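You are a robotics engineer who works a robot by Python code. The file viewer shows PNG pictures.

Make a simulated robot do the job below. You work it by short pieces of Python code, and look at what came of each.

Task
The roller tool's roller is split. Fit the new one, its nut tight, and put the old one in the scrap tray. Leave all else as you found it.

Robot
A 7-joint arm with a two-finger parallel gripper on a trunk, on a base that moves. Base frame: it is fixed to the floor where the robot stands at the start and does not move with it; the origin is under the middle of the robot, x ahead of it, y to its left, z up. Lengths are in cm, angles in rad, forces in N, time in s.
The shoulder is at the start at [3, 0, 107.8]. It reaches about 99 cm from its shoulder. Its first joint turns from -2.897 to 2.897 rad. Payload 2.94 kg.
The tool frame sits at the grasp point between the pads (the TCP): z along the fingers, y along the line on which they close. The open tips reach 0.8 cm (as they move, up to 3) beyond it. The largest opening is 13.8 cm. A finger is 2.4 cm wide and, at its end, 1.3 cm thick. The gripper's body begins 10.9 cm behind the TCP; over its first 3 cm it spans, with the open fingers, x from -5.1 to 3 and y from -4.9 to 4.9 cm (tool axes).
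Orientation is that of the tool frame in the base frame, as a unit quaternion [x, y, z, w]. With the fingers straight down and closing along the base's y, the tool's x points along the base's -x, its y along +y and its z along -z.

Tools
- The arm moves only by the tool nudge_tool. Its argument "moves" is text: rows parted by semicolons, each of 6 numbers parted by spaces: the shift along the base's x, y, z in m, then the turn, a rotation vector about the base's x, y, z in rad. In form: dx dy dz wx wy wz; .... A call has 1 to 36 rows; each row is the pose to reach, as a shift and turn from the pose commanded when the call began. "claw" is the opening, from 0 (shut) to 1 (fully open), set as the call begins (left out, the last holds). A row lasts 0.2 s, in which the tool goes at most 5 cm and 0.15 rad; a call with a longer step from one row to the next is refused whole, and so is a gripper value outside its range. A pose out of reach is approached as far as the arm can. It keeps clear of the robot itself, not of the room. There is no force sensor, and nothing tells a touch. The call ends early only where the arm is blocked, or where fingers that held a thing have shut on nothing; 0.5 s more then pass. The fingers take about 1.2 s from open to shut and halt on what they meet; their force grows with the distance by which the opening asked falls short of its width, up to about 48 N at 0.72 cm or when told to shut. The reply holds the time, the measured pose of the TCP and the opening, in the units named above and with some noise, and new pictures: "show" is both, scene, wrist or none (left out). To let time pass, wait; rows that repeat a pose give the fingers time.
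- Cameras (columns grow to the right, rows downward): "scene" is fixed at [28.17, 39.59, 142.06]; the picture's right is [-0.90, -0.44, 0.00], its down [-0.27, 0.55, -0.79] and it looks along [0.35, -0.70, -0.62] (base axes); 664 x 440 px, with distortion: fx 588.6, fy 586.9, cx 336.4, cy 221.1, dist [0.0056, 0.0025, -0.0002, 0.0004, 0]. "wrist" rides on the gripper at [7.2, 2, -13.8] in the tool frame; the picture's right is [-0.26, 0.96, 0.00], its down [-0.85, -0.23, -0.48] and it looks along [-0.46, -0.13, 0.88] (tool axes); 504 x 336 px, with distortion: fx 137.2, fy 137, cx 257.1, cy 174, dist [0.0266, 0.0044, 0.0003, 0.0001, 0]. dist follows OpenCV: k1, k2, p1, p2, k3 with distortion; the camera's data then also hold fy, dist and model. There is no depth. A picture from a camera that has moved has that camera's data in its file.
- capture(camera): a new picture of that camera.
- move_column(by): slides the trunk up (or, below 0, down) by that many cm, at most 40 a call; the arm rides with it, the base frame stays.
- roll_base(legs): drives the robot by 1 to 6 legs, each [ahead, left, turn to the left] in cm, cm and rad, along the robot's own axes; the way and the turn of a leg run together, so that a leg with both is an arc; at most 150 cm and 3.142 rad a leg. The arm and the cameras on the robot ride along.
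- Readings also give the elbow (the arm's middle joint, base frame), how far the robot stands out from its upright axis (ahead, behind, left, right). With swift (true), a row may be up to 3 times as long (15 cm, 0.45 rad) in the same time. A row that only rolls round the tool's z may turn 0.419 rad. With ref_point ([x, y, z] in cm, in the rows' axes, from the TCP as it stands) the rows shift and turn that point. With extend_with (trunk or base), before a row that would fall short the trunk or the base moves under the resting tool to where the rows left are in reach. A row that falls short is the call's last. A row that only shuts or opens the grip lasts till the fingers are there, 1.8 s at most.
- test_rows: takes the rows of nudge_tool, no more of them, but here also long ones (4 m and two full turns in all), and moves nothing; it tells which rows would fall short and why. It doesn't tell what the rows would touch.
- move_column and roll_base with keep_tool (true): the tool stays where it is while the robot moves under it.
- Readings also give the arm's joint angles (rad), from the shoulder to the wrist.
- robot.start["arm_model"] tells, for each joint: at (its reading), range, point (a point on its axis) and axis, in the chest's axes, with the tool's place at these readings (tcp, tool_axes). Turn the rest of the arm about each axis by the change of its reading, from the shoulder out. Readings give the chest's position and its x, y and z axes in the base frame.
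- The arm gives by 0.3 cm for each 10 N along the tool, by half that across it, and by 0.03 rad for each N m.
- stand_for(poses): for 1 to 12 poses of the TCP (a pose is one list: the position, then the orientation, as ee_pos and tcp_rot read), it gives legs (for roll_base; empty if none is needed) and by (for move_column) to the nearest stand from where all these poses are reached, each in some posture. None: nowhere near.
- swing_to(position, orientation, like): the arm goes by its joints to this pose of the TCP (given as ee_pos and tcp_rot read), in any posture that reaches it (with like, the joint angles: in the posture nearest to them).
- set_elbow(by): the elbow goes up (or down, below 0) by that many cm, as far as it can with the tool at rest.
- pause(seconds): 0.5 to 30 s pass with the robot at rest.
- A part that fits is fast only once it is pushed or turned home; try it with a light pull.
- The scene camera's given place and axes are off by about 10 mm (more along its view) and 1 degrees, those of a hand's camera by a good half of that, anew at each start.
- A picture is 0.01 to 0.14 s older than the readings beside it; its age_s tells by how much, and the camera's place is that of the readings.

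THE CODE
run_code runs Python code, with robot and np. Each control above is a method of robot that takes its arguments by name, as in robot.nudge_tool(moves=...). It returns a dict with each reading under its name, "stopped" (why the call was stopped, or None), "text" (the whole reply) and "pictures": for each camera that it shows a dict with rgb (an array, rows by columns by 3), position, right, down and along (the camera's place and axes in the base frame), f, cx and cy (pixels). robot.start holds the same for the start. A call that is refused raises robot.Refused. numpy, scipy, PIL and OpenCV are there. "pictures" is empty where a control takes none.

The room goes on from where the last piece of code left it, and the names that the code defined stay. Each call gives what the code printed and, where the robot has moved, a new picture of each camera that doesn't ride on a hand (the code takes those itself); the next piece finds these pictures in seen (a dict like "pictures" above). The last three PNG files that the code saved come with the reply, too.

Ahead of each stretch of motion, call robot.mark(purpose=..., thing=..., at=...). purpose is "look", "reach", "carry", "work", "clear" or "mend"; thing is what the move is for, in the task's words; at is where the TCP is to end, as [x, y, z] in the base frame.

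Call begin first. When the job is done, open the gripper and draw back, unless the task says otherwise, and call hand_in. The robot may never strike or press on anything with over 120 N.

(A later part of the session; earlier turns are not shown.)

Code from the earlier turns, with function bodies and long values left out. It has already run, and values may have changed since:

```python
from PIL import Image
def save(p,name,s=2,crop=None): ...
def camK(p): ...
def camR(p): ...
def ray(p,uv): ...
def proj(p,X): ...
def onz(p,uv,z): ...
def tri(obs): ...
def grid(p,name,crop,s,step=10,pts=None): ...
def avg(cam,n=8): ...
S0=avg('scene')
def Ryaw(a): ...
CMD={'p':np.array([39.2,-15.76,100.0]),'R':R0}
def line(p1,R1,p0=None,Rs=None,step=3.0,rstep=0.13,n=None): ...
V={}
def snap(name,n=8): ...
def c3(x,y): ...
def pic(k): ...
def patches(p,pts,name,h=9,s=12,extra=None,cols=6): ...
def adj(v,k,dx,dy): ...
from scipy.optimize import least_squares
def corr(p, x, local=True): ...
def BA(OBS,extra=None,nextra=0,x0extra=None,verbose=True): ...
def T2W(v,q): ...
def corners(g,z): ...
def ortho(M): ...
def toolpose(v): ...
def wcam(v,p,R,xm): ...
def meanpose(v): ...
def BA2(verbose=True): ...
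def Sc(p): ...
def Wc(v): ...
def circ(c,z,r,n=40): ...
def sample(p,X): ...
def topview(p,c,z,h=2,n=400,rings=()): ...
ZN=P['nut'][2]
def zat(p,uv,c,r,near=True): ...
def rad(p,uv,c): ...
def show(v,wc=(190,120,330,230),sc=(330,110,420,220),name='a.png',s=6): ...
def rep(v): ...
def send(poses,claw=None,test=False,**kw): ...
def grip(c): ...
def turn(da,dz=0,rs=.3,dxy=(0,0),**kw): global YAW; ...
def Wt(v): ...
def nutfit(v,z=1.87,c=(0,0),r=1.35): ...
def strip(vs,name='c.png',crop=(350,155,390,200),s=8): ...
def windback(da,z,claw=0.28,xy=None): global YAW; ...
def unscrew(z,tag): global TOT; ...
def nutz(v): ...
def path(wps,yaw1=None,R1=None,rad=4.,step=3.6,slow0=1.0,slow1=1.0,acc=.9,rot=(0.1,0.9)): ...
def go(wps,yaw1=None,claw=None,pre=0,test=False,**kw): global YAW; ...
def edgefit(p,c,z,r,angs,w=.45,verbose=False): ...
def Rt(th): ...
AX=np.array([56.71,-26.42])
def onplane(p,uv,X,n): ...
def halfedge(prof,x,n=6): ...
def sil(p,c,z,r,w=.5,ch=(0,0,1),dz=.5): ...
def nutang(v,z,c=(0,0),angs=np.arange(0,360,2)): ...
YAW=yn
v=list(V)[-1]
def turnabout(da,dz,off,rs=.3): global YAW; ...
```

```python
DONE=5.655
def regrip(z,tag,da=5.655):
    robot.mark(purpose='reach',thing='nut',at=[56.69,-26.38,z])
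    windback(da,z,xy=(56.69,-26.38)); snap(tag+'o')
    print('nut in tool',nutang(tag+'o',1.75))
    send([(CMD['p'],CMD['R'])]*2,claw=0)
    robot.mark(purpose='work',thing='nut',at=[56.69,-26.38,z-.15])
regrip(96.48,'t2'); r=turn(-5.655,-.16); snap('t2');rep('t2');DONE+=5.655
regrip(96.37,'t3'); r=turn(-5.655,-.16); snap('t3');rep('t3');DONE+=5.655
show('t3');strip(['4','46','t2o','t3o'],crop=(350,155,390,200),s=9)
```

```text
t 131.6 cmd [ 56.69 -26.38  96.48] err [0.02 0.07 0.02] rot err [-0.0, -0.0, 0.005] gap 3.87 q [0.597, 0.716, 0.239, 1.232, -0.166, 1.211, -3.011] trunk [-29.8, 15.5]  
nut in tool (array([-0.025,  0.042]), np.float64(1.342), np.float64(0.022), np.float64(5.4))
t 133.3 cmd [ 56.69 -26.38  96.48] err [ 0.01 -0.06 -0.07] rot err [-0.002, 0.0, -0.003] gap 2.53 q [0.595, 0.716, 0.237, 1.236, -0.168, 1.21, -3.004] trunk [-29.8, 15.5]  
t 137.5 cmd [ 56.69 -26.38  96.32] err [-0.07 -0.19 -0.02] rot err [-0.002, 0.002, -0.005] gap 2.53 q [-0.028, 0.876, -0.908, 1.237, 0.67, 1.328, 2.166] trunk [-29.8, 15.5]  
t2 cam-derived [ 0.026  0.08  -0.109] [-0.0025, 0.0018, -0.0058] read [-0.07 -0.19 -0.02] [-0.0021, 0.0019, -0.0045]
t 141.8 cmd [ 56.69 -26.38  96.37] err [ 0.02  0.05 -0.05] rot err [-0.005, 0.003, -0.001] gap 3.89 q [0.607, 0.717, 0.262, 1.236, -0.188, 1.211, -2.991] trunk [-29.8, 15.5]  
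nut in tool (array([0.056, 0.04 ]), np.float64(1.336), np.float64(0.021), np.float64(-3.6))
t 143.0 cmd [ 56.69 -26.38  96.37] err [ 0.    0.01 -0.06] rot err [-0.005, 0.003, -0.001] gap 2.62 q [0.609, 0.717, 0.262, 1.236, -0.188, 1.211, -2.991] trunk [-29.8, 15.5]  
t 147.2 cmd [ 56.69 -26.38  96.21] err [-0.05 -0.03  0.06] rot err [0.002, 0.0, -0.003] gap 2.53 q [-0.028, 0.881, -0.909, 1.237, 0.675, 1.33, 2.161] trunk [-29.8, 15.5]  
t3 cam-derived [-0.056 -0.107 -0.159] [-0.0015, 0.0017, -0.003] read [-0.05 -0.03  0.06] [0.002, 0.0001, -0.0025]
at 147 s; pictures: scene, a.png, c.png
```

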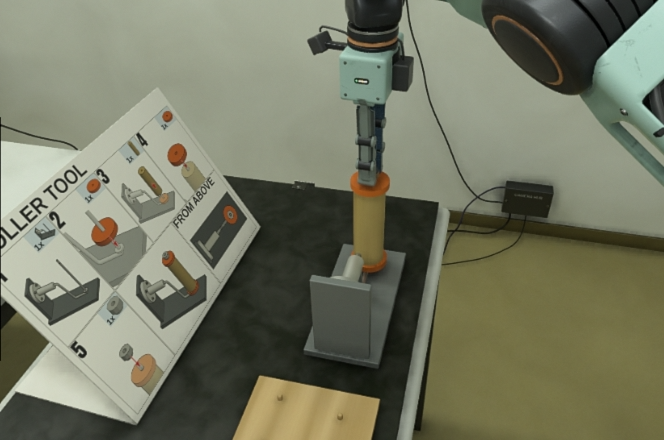

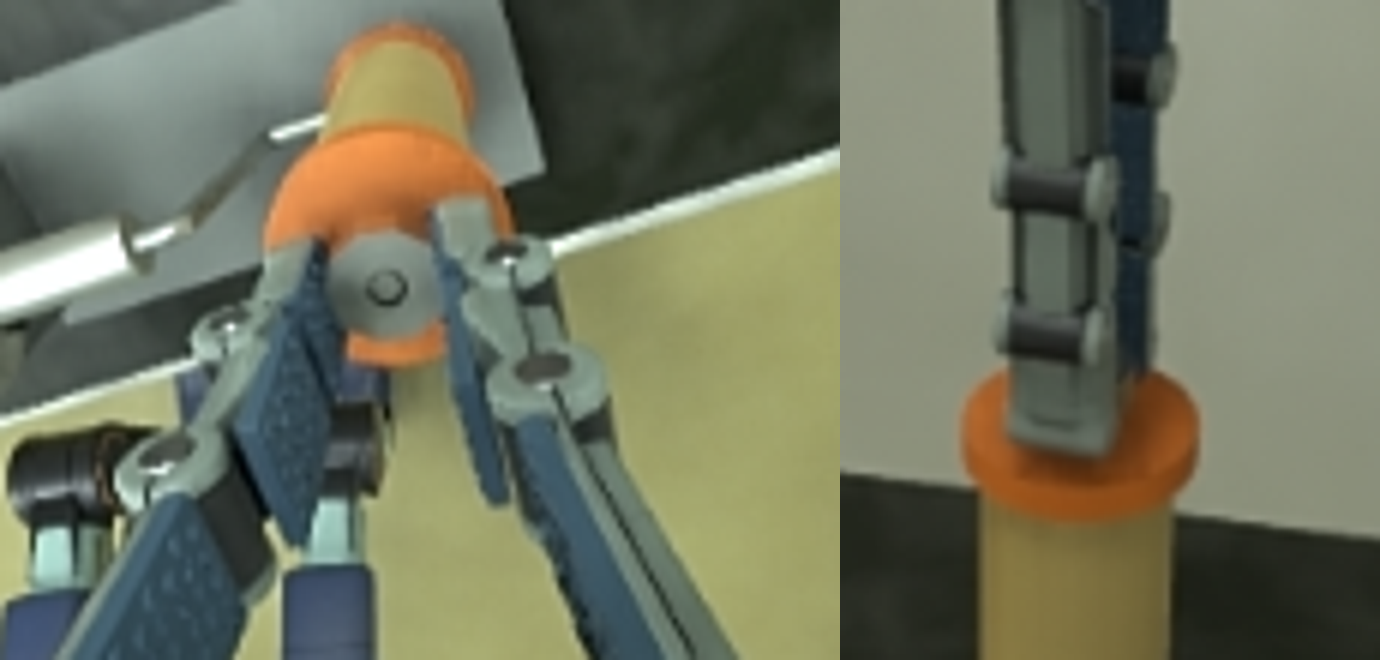

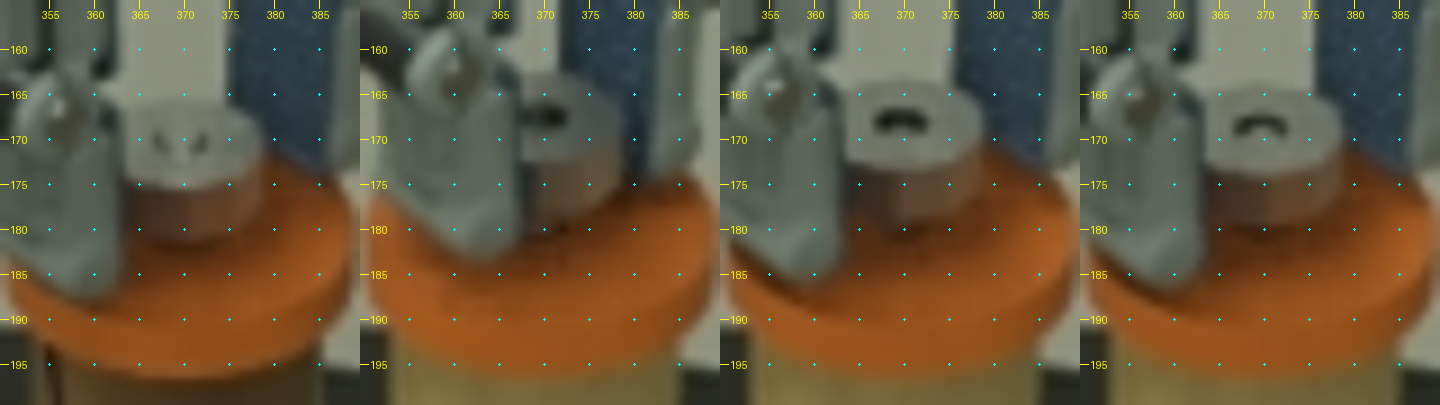

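```python
def nutang2(v,z=1.8):
    p=Wt(v);a=np.radians(np.r_[np.arange(-46,47,2),np.arange(146,226,2)]);c=np.zeros(2);r=1.33
    for it in range(3):
        rr=np.linspace(r-.3,r+.3,61)
        X=np.stack([c[0]+rr[None]*np.cos(a[:,None]),c[1]+rr[None]*np.sin(a[:,None]),np.full((len(a),61),z)],-1)
        b=sample(p,X)[...,2];re=np.array([halfedge(q,rr) for q in b])
        A=np.c_[np.ones(len(a)),np.cos(a),np.sin(a),np.cos(10*a),np.sin(10*a)];k=least_squares(lambda k:A@k-re,[r,0,0,0,0],loss='cauchy',f_scale=.02).x;c+=k[1:3]
    return c,round(k[0],3),round(np.hypot(k[3],k[4]),3),round(np.degrees(np.arctan2(k[4],k[3]))/10,1)
for v in ('5','6','7','10','46','47','t2o','t2','t3o','t3'): print(v,nutang2(v))
Image.fromarray(np.hstack([topview(Wt(v),(0,0),1.75,h=2.,n=360,rings=(1.3,)) for v in ['t2o','t2','t3o','t3']])).save('b.png')
```

```text
5 (array([-0.071,  0.001]), np.float64(1.309), np.float64(0.021), np.float64(0.4))
6 (array([ 0.041, -0.012]), np.float64(1.315), np.float64(0.017), np.float64(12.4))
7 (array([0.019, 0.003]), np.float64(1.351), np.float64(0.02), np.float64(13.7))
10 (array([0.107, 0.03 ]), np.float64(1.351), np.float64(0.021), np.float64(2.8))
46 (array([-0.149, -0.026]), np.float64(1.354), np.float64(0.021), np.float64(4.5))
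47 (array([-0.107, -0.014]), np.float64(1.309), np.float64(0.021), np.float64(-3.6))
t2o (array([-0.034,  0.042]), np.float64(1.348), np.float64(0.02), np.float64(2.7))
t2 (array([-0.029, -0.062]), np.float64(1.328), np.float64(0.01), np.float64(-7.4))
t3o (array([0.03 , 0.044]), np.float64(1.349), np.float64(0.021), np.float64(-3.2))
t3 (array([ 0.055, -0.053]), np.float64(1.321), np.float64(0.015), np.float64(-12.3))
at 147 s; pictures: b.png
```

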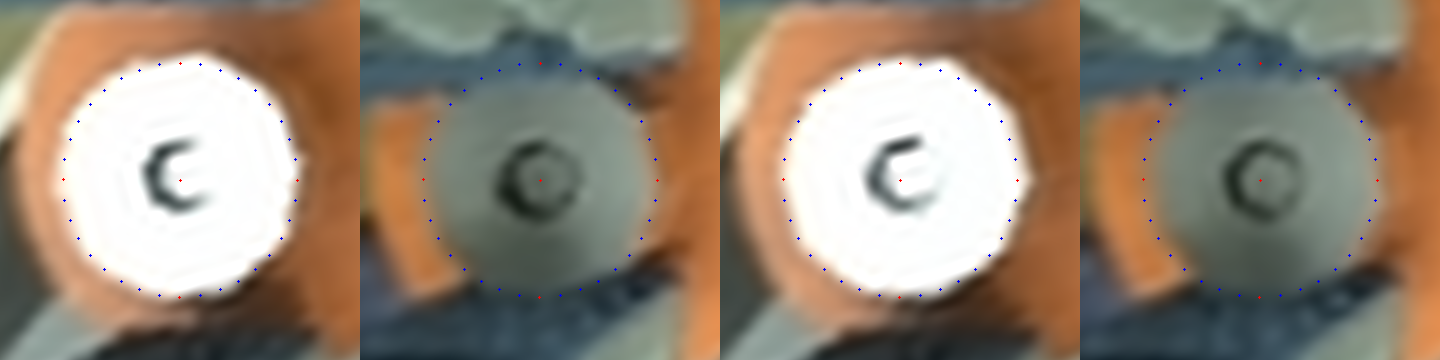

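```python
regrip(96.27,'t4',5.19); r=turn(-5.655,-.14); snap('t4');rep('t4');DONE+=5.655
print(YAW,nutang2('t4o'),nutang2('t4'))
show('t4');strip(['7','t4o','5','t4'],crop=(350,155,390,200),s=9)
```

```text
t 150.7 cmd [ 56.69 -26.38  96.27] err [ 0.    0.   -0.08] rot err [0.001, 0.002, 0.005] gap 3.87 q [0.555, 0.714, 0.168, 1.232, -0.117, 1.208, -2.576] trunk [-29.8, 15.5]  
nut in tool (array([0.029, 0.019]), np.float64(1.348), np.float64(0.02), np.float64(-3.6))
t 151.7 cmd [ 56.69 -26.38  96.27] err [-0.03 -0.01 -0.07] rot err [0.001, 0.002, -0.002] gap 2.69 q [0.553, 0.714, 0.166, 1.232, -0.117, 1.208, -2.571] trunk [-29.8, 15.5]  
t 155.9 cmd [ 56.69 -26.38  96.13] err [-0.05 -0.09  0.  ] rot err [-0.002, -0.002, -0.003] gap 2.69 q [-0.061, 0.913, -0.991, 1.241, 0.744, 1.354, 2.588] trunk [-29.8, 15.5]  
t4 cam-derived [ 0.042 -0.026 -0.179] [0.0007, -0.0019, -0.0014] read [-0.05 -0.09  0.  ] [-0.0023, -0.0016, -0.0032]
-3.47 (array([0.001, 0.024]), np.float64(1.363), np.float64(0.019), np.float64(-3.2)) (array([0.043, 0.024]), np.float64(1.316), np.float64(0.023), np.float64(-4.9))
at 156 s; pictures: scene, a.png, c.png
```

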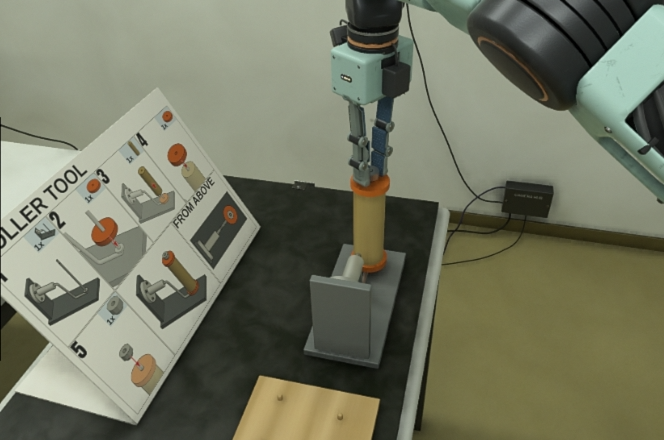

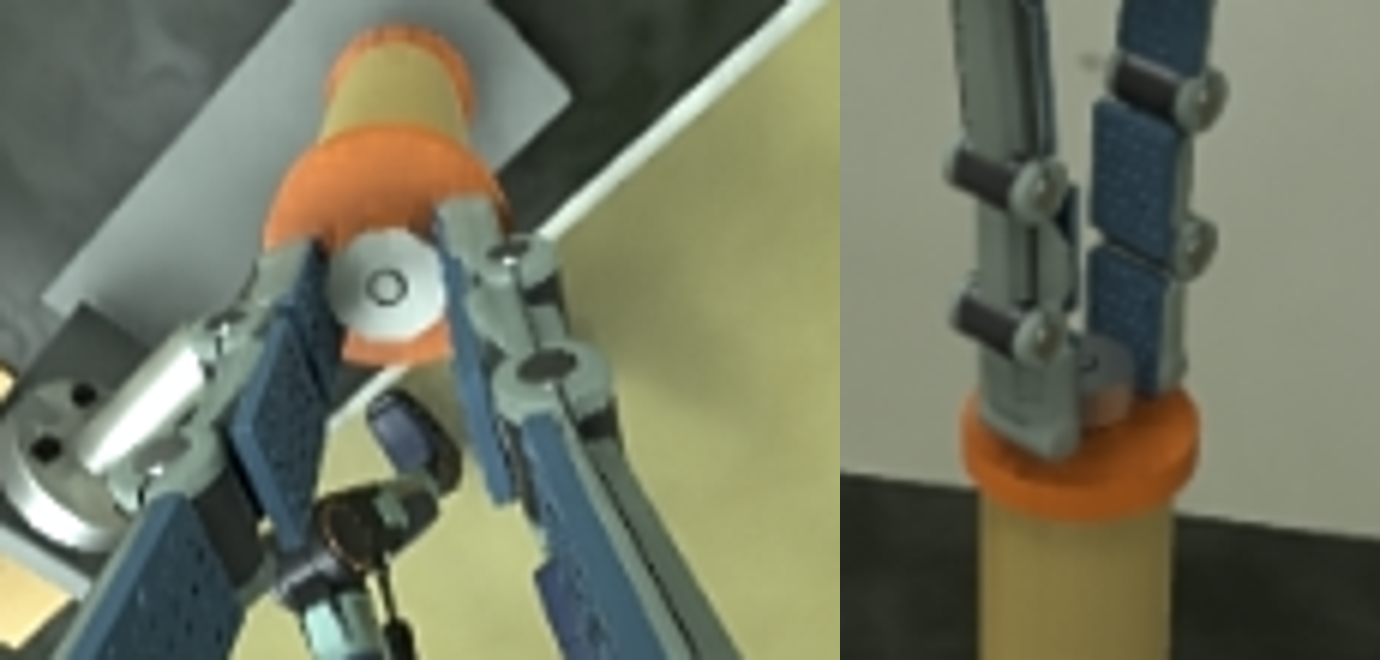

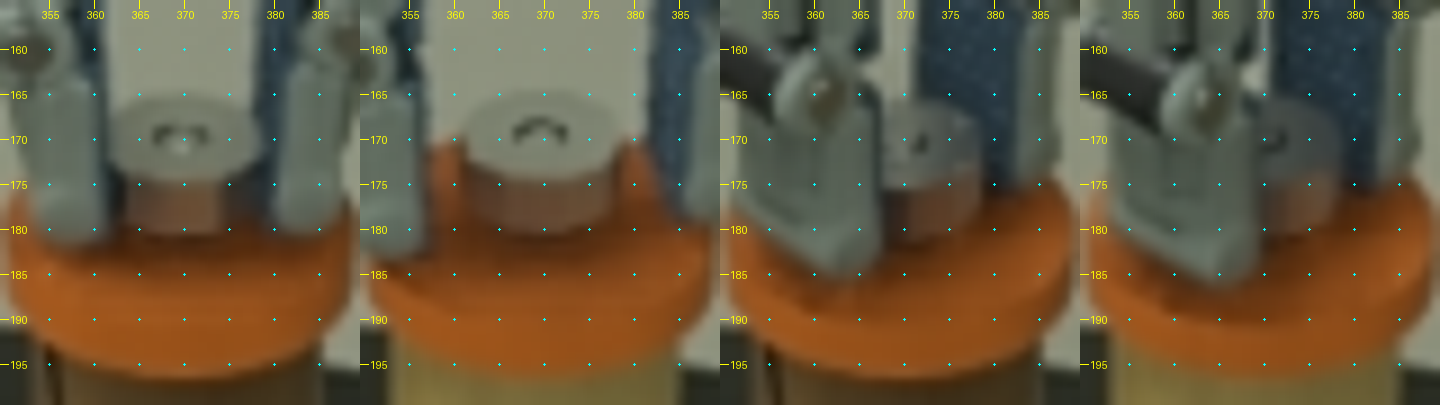

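```python
regrip(96.15,'t5',5.10)
def twist(v):
    pc,Rc,pr,Rr=toolpose(v);return float(np.mean([(R*V[v]['R'].inv()).as_rotvec()[2] for R in (Rc,Rr)]))
for i,a in enumerate([1.8]+[.4]*8):
    turn(-a,-.02*a,rs=.25);v='t5_%d'%i;snap(v);DONE+=a;n=nutang2(v)
    print(v,round(DONE/6.283,2),'twist',round(twist(v),4),n)
    if twist(v)>0.006 or abs(n[3])>9: break
show(v)
```

```text
t 159.4 cmd [ 56.69 -26.38  96.15] err [ 0.   -0.13  0.01] rot err [0.004, -0.001, 0.004] gap 3.84 q [0.473, 0.709, 0.024, 1.236, -0.014, 1.197, -2.086] trunk [-29.8, 15.5]  
nut in tool (array([ 0.008, -0.011]), np.float64(1.344), np.float64(0.02), np.float64(0.7))
t 160.3 cmd [ 56.69 -26.38  96.15] err [ 0.   -0.13 -0.03] rot err [0.006, 0.0, -0.003] gap 2.51 q [0.471, 0.709, 0.023, 1.237, -0.012, 1.197, -2.079] trunk [-29.8, 15.5]  
t 162.3 cmd [ 56.69  -26.38   96.114] err [-0.01  -0.1   -0.034] rot err [-0.004, -0.004, -0.004] gap 2.51 q [0.26, 0.724, -0.335, 1.248, 0.236, 1.201, -0.426] trunk [-29.8, 15.5]  
t5_0 3.89 twist -0.0043 (array([-0.024,  0.012]), np.float64(1.339), np.float64(0.026), np.float64(-4.3))
t 163.2 cmd [ 56.69  -26.38   96.106] err [ 0.06   0.04  -0.006] rot err [-0.003, -0.003, -0.008] gap 2.51 q [0.216, 0.738, -0.414, 1.244, 0.291, 1.211, -0.058] trunk [-29.8, 15.5]  
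t5_1 3.95 twist -0.0068 (array([-0.015, -0.016]), np.float64(1.323), np.float64(0.018), np.float64(-5.5))
t 163.9 cmd [ 56.69  -26.38   96.098] err [0.06  0.04  0.002] rot err [-0.004, -0.003, 0.002] gap 2.51 q [0.157, 0.759, -0.518, 1.244, 0.368, 1.227, 0.29] trunk [-29.8, 15.5]  
t5_2 4.01 twist 0.0027 (array([-0.004, -0.026]), np.float64(1.328), np.float64(0.017), np.float64(-8.0))
t 164.7 cmd [ 56.69 -26.38  96.09] err [ 0.07  0.05 -0.02] rot err [-0.003, -0.0, 0.025] gap 2.51 q [0.119, 0.777, -0.592, 1.243, 0.422, 1.241, 0.639] trunk [-29.8, 15.5]  
t5_3 4.08 twist 0.0228 (array([-0.02 , -0.017]), np.float64(1.32), np.float64(0.019), np.float64(-10.2))
at 165 s; pictures: scene, a.png
```

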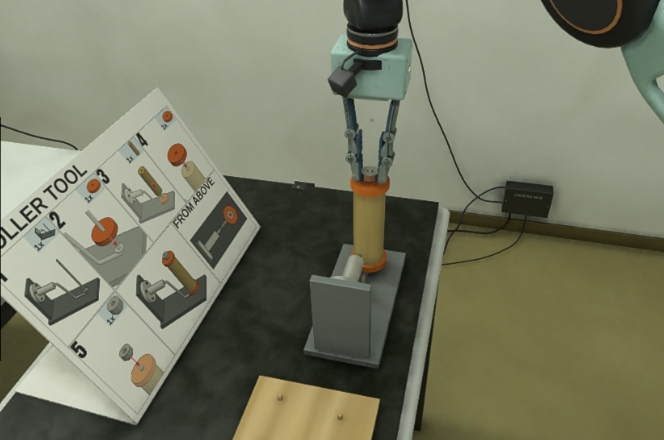

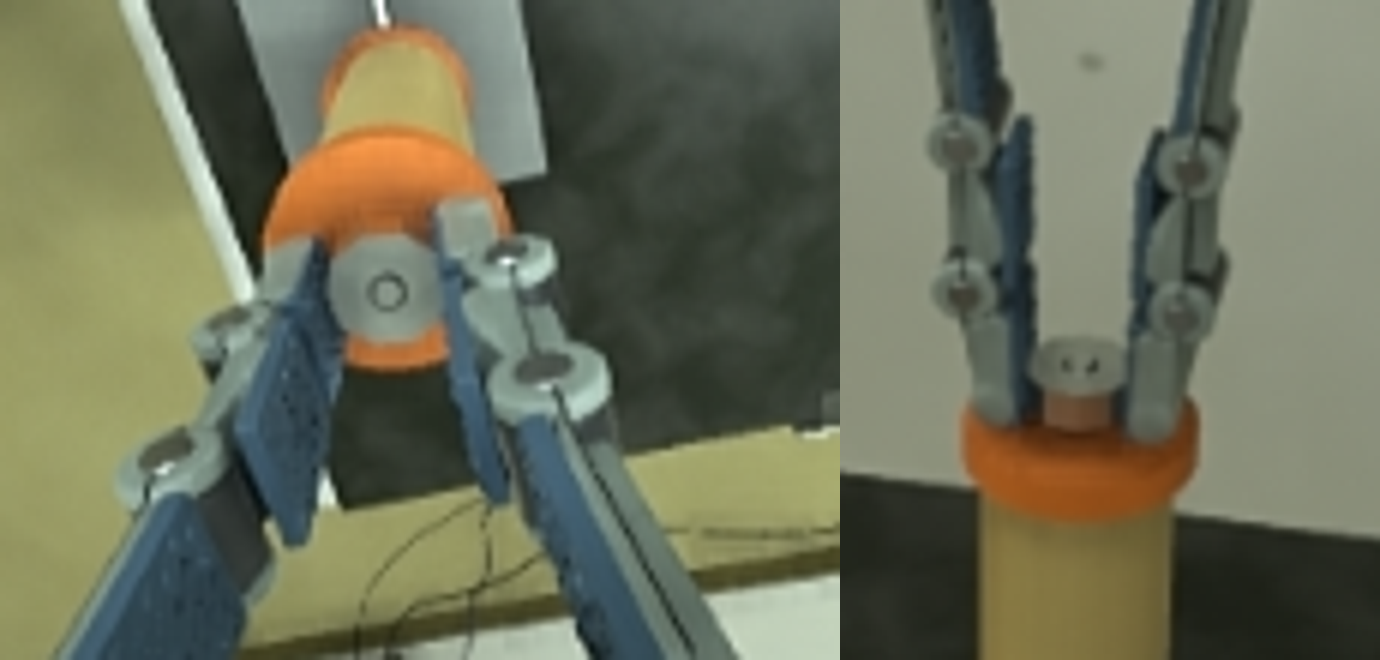

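```python
def nutworld(v,yaw): return np.degrees(yaw+twist(v))+180-nutang2(v)[3]
prev=nutworld('t5_3',YAW);print(prev)
for i in range(3):
    turn(-.15,0,rs=.08);v='t6_%d'%i;snap(v);w=nutworld(v,YAW);d=(w-prev+18)%36-18;prev=w
    print(v,'twist',round(twist(v),4),nutang2(v),'nut turned',round(d,1),'at',round(w%36,1))
    if d>-4.3 or twist(v)>0.045: break
show(v);strip(['0','t5_3',v],crop=(350,155,390,200),s=11)
Image.fromarray(np.hstack([topview(Wc(u),AX,ZN,h=2.,n=360,rings=(1.3,)) for u in ['t5_3']+[k for k in V if k.startswith('t6')]])).save('b.png')
```

```text
113.0132690788769
t 165.9 cmd [ 56.69 -26.38  96.09] err [ 0.06 -0.03 -0.12] rot err [-0.001, 0.001, 0.013] gap 2.62 q [0.105, 0.785, -0.621, 1.241, 0.445, 1.25, 0.785] trunk [-29.8, 15.5]  
t6_0 twist 0.0118 (array([-0.037, -0.047]), np.float64(1.331), np.float64(0.019), np.float64(-17.0)) nut turned -2.4 at 2.6
at 166 s; pictures: scene, a.png, c.png, b.png
```

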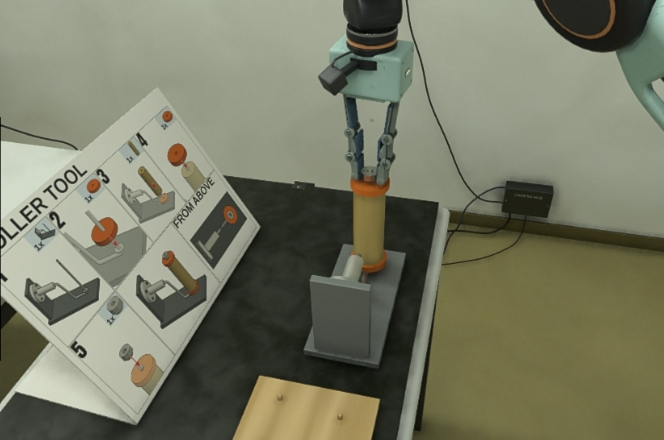

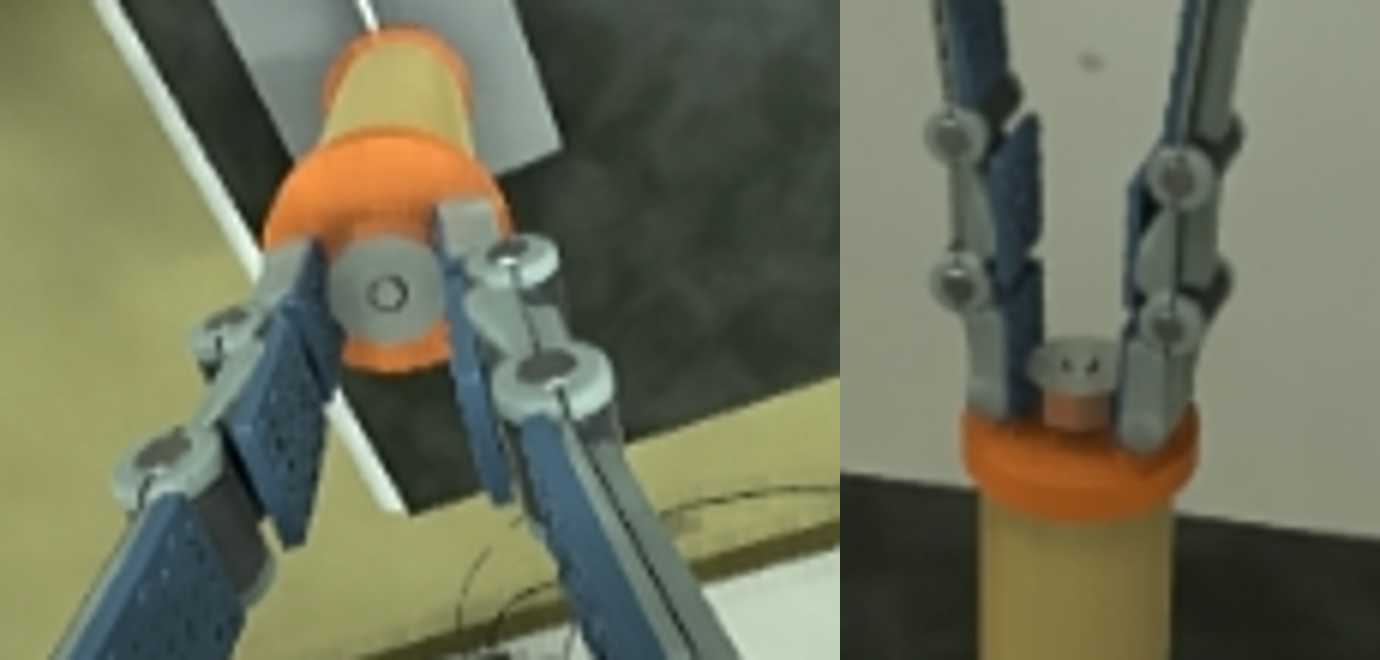

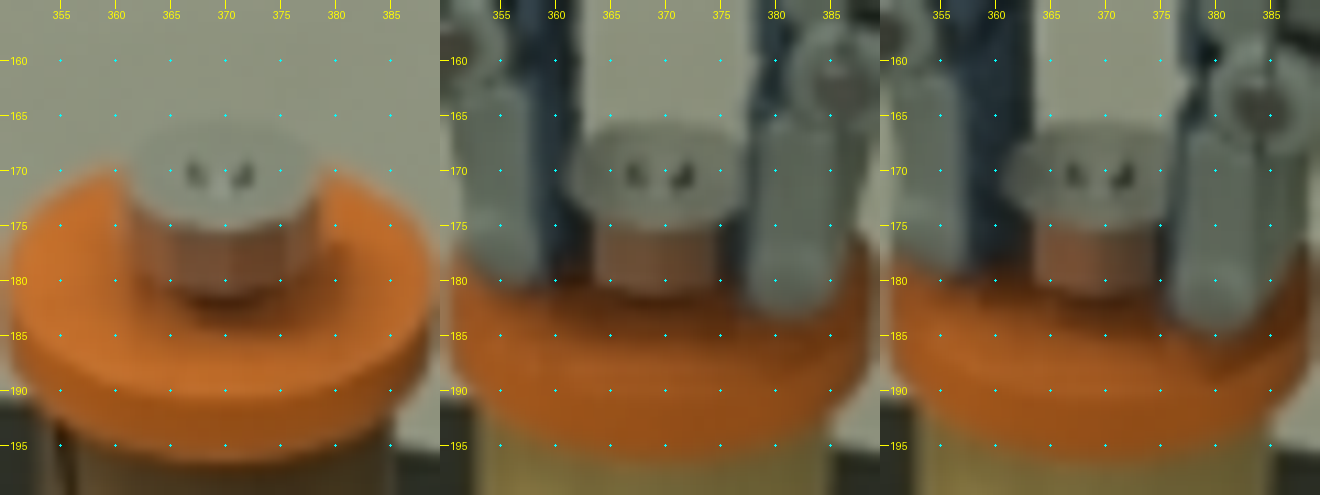

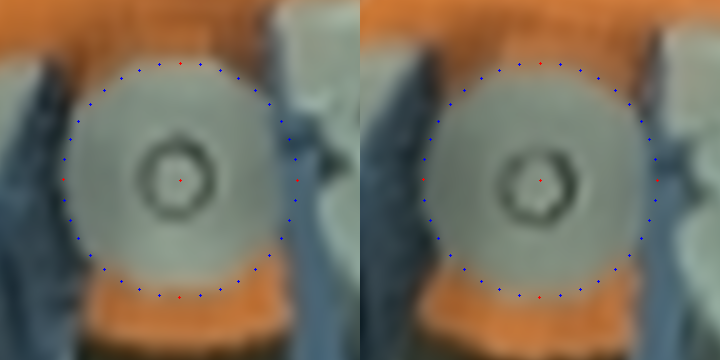

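```python
for i,a in enumerate([.45,.1]):
    turn(-a,0,rs=.09);v='t7_%d'%i;snap(v);w=nutworld(v,YAW);d=(w-prev+18)%36-18;prev=w
    print(v,'twist',round(twist(v),4),nutang2(v),'nut turned',round(d,1),'at',round(w%36,1))
show(v)
Image.fromarray(np.hstack([topview(Wc(u),AX,ZN,h=2.,n=360,rings=(1.3,)) for u in ['t5_3','t6_0','t7_0','t7_1']])).save('b.png')
```

```text
t 167.3 cmd [ 56.69 -26.38  96.09] err [ 0.02 -0.11 -0.2 ] rot err [0.001, 0.003, -0.004] gap 2.54 q [0.065, 0.812, -0.705, 1.239, 0.513, 1.271, 1.211] trunk [-29.8, 15.5]  
t7_0 twist -0.0032 (array([ 0.003, -0.042]), np.float64(1.333), np.float64(0.015), np.float64(-9.4)) nut turned 1.8 at 4.3
t 168.3 cmd [ 56.69 -26.38  96.09] err [ 0.05 -0.03 -0.23] rot err [0.002, 0.001, 0.006] gap 2.51 q [0.056, 0.817, -0.723, 1.239, 0.527, 1.274, 1.297] trunk [-29.8, 15.5]  
t7_1 twist 0.0056 (array([-0.1  , -0.052]), np.float64(1.33), np.float64(0.02), np.float64(-13.1)) nut turned -1.5 at 2.8
at 168 s; pictures: scene, a.png, b.png
```

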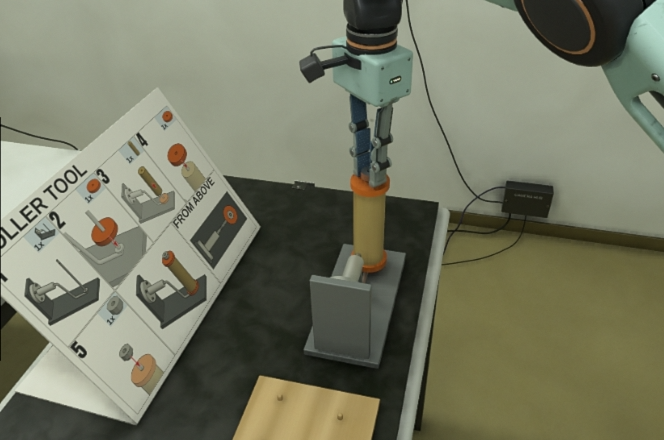

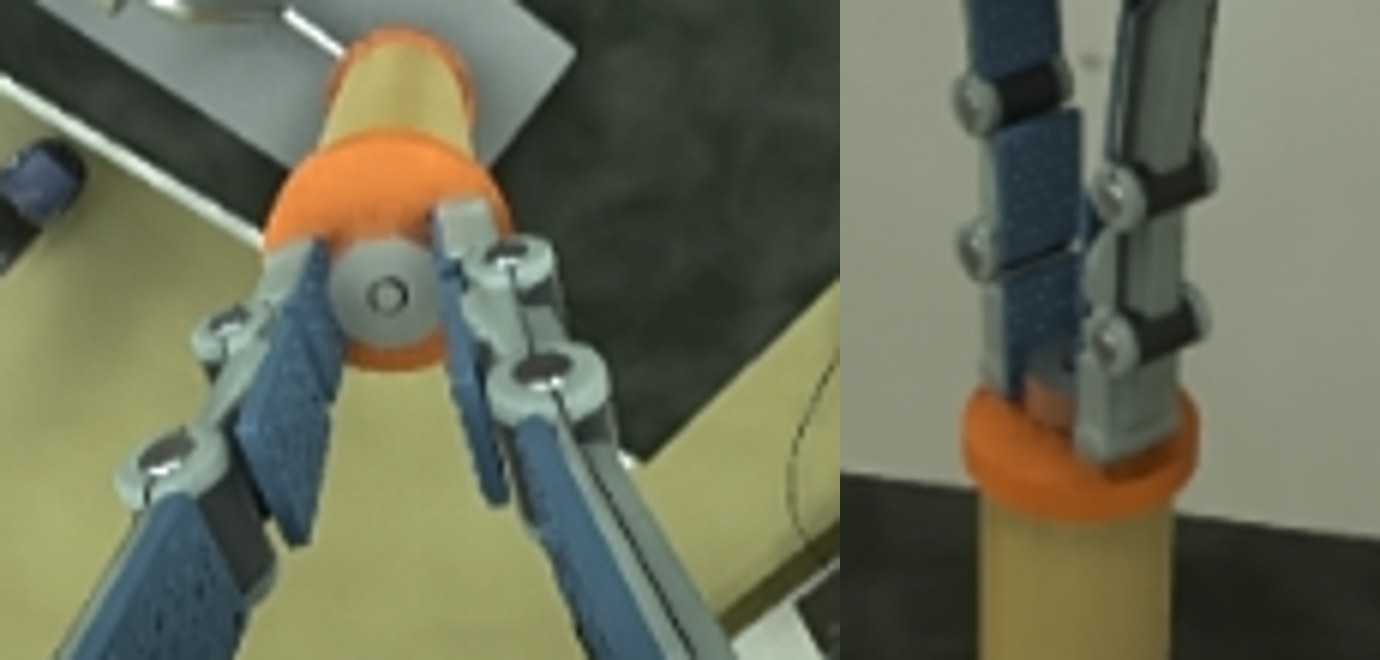

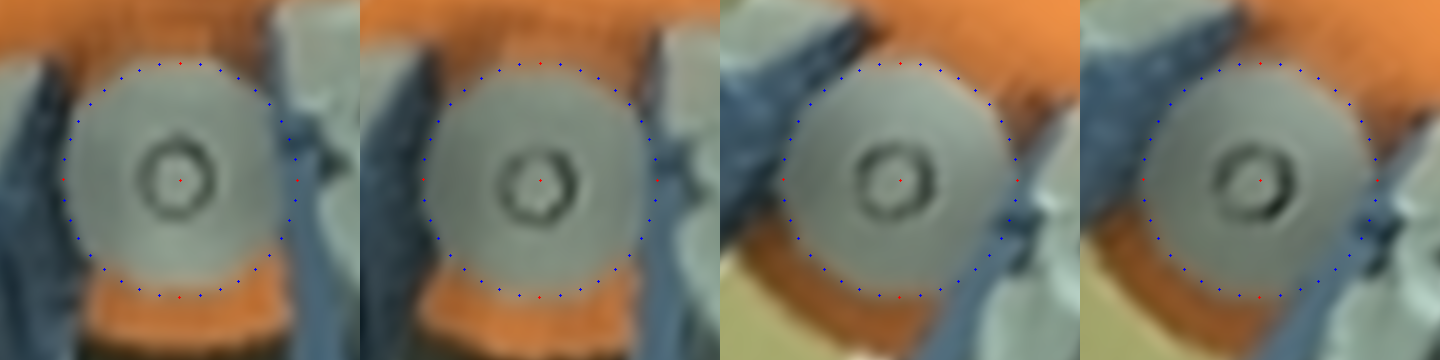

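```python
robot.mark(purpose='clear',thing='nut',at=[47,-20,106])
go([[56.69,-26.38,104],[47,-20,106]],-1.3,claw=0.7,pre=2,rad=[4],slow0=.8,rot=(.3,1.)); snap('end')
strip(['0','end'],crop=(345,155,395,205),s=13)
save(V['end']['W'],'a.png',3)
d=np.abs(V['end']['S']['rgb'].astype(int)-S0['rgb'].astype(int)).clip(0,85)*3
save(np.hstack([V['end']['S']['rgb'],d.astype(np.uint8)]),'b.png',1.2)
```

```text
t 172.5 cmd [ 47. -20. 106.] err [ 0.08 -0.02 -0.11] rot err [0.001, 0.004, 0.0] gap 9.65 q [-0.105, 0.374, -0.693, 1.583, 0.244, 1.278, 0.675] trunk [-29.8, 15.5]
at 173 s; pictures: scene, c.png, a.png, b.png
```

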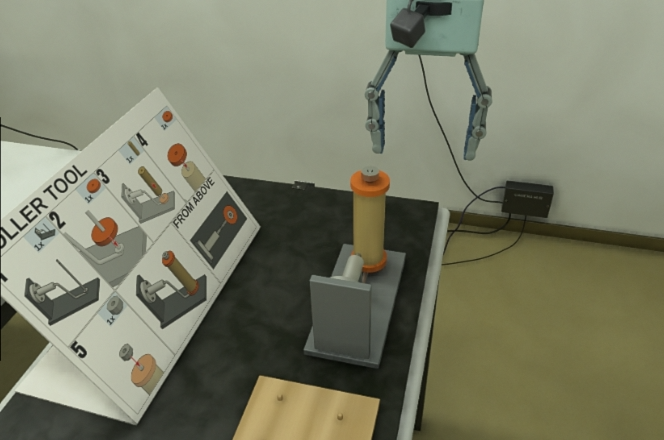

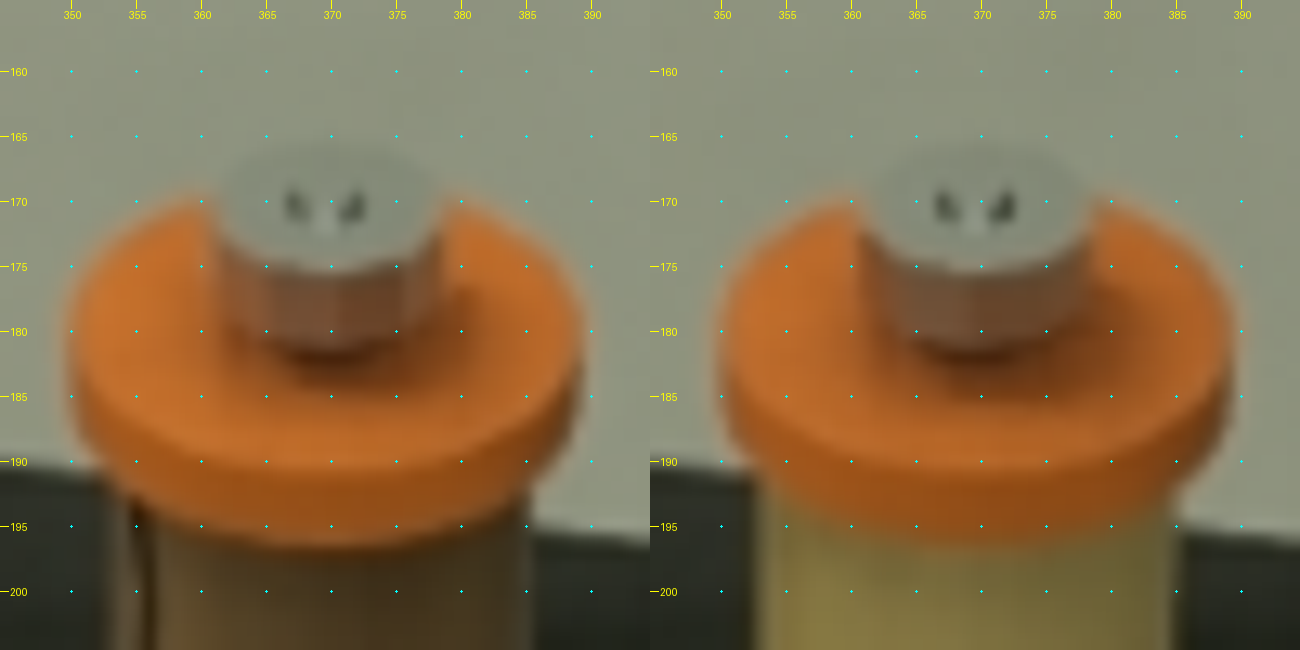

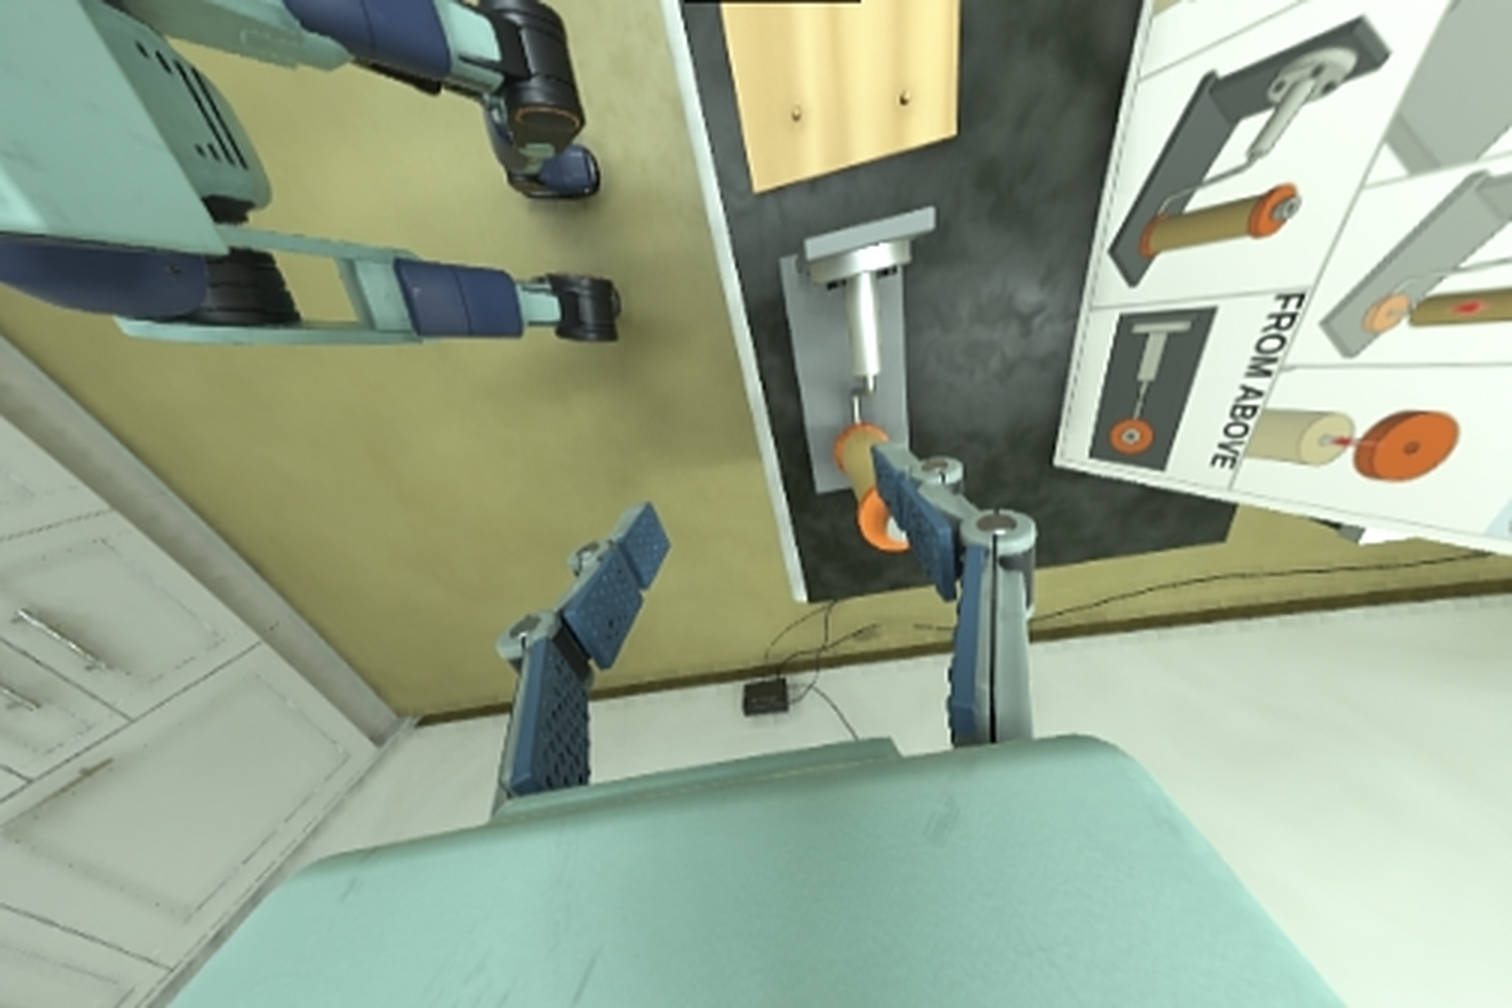

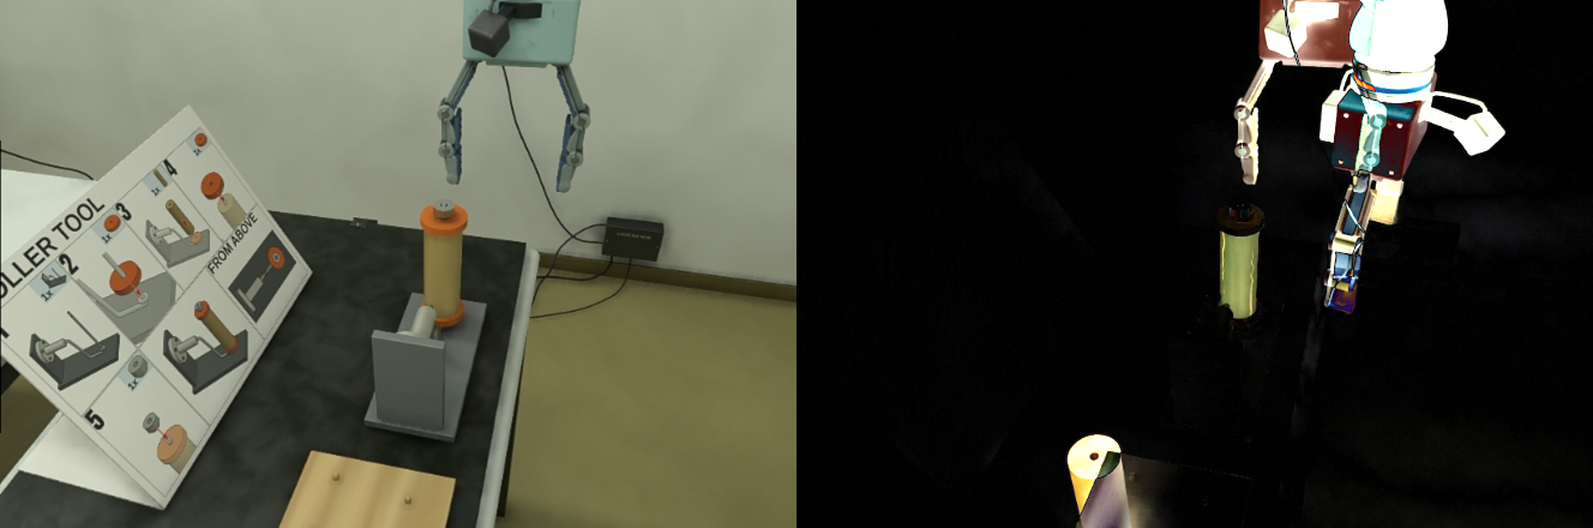

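Request:
hand_in()

```text
Handed in.
```

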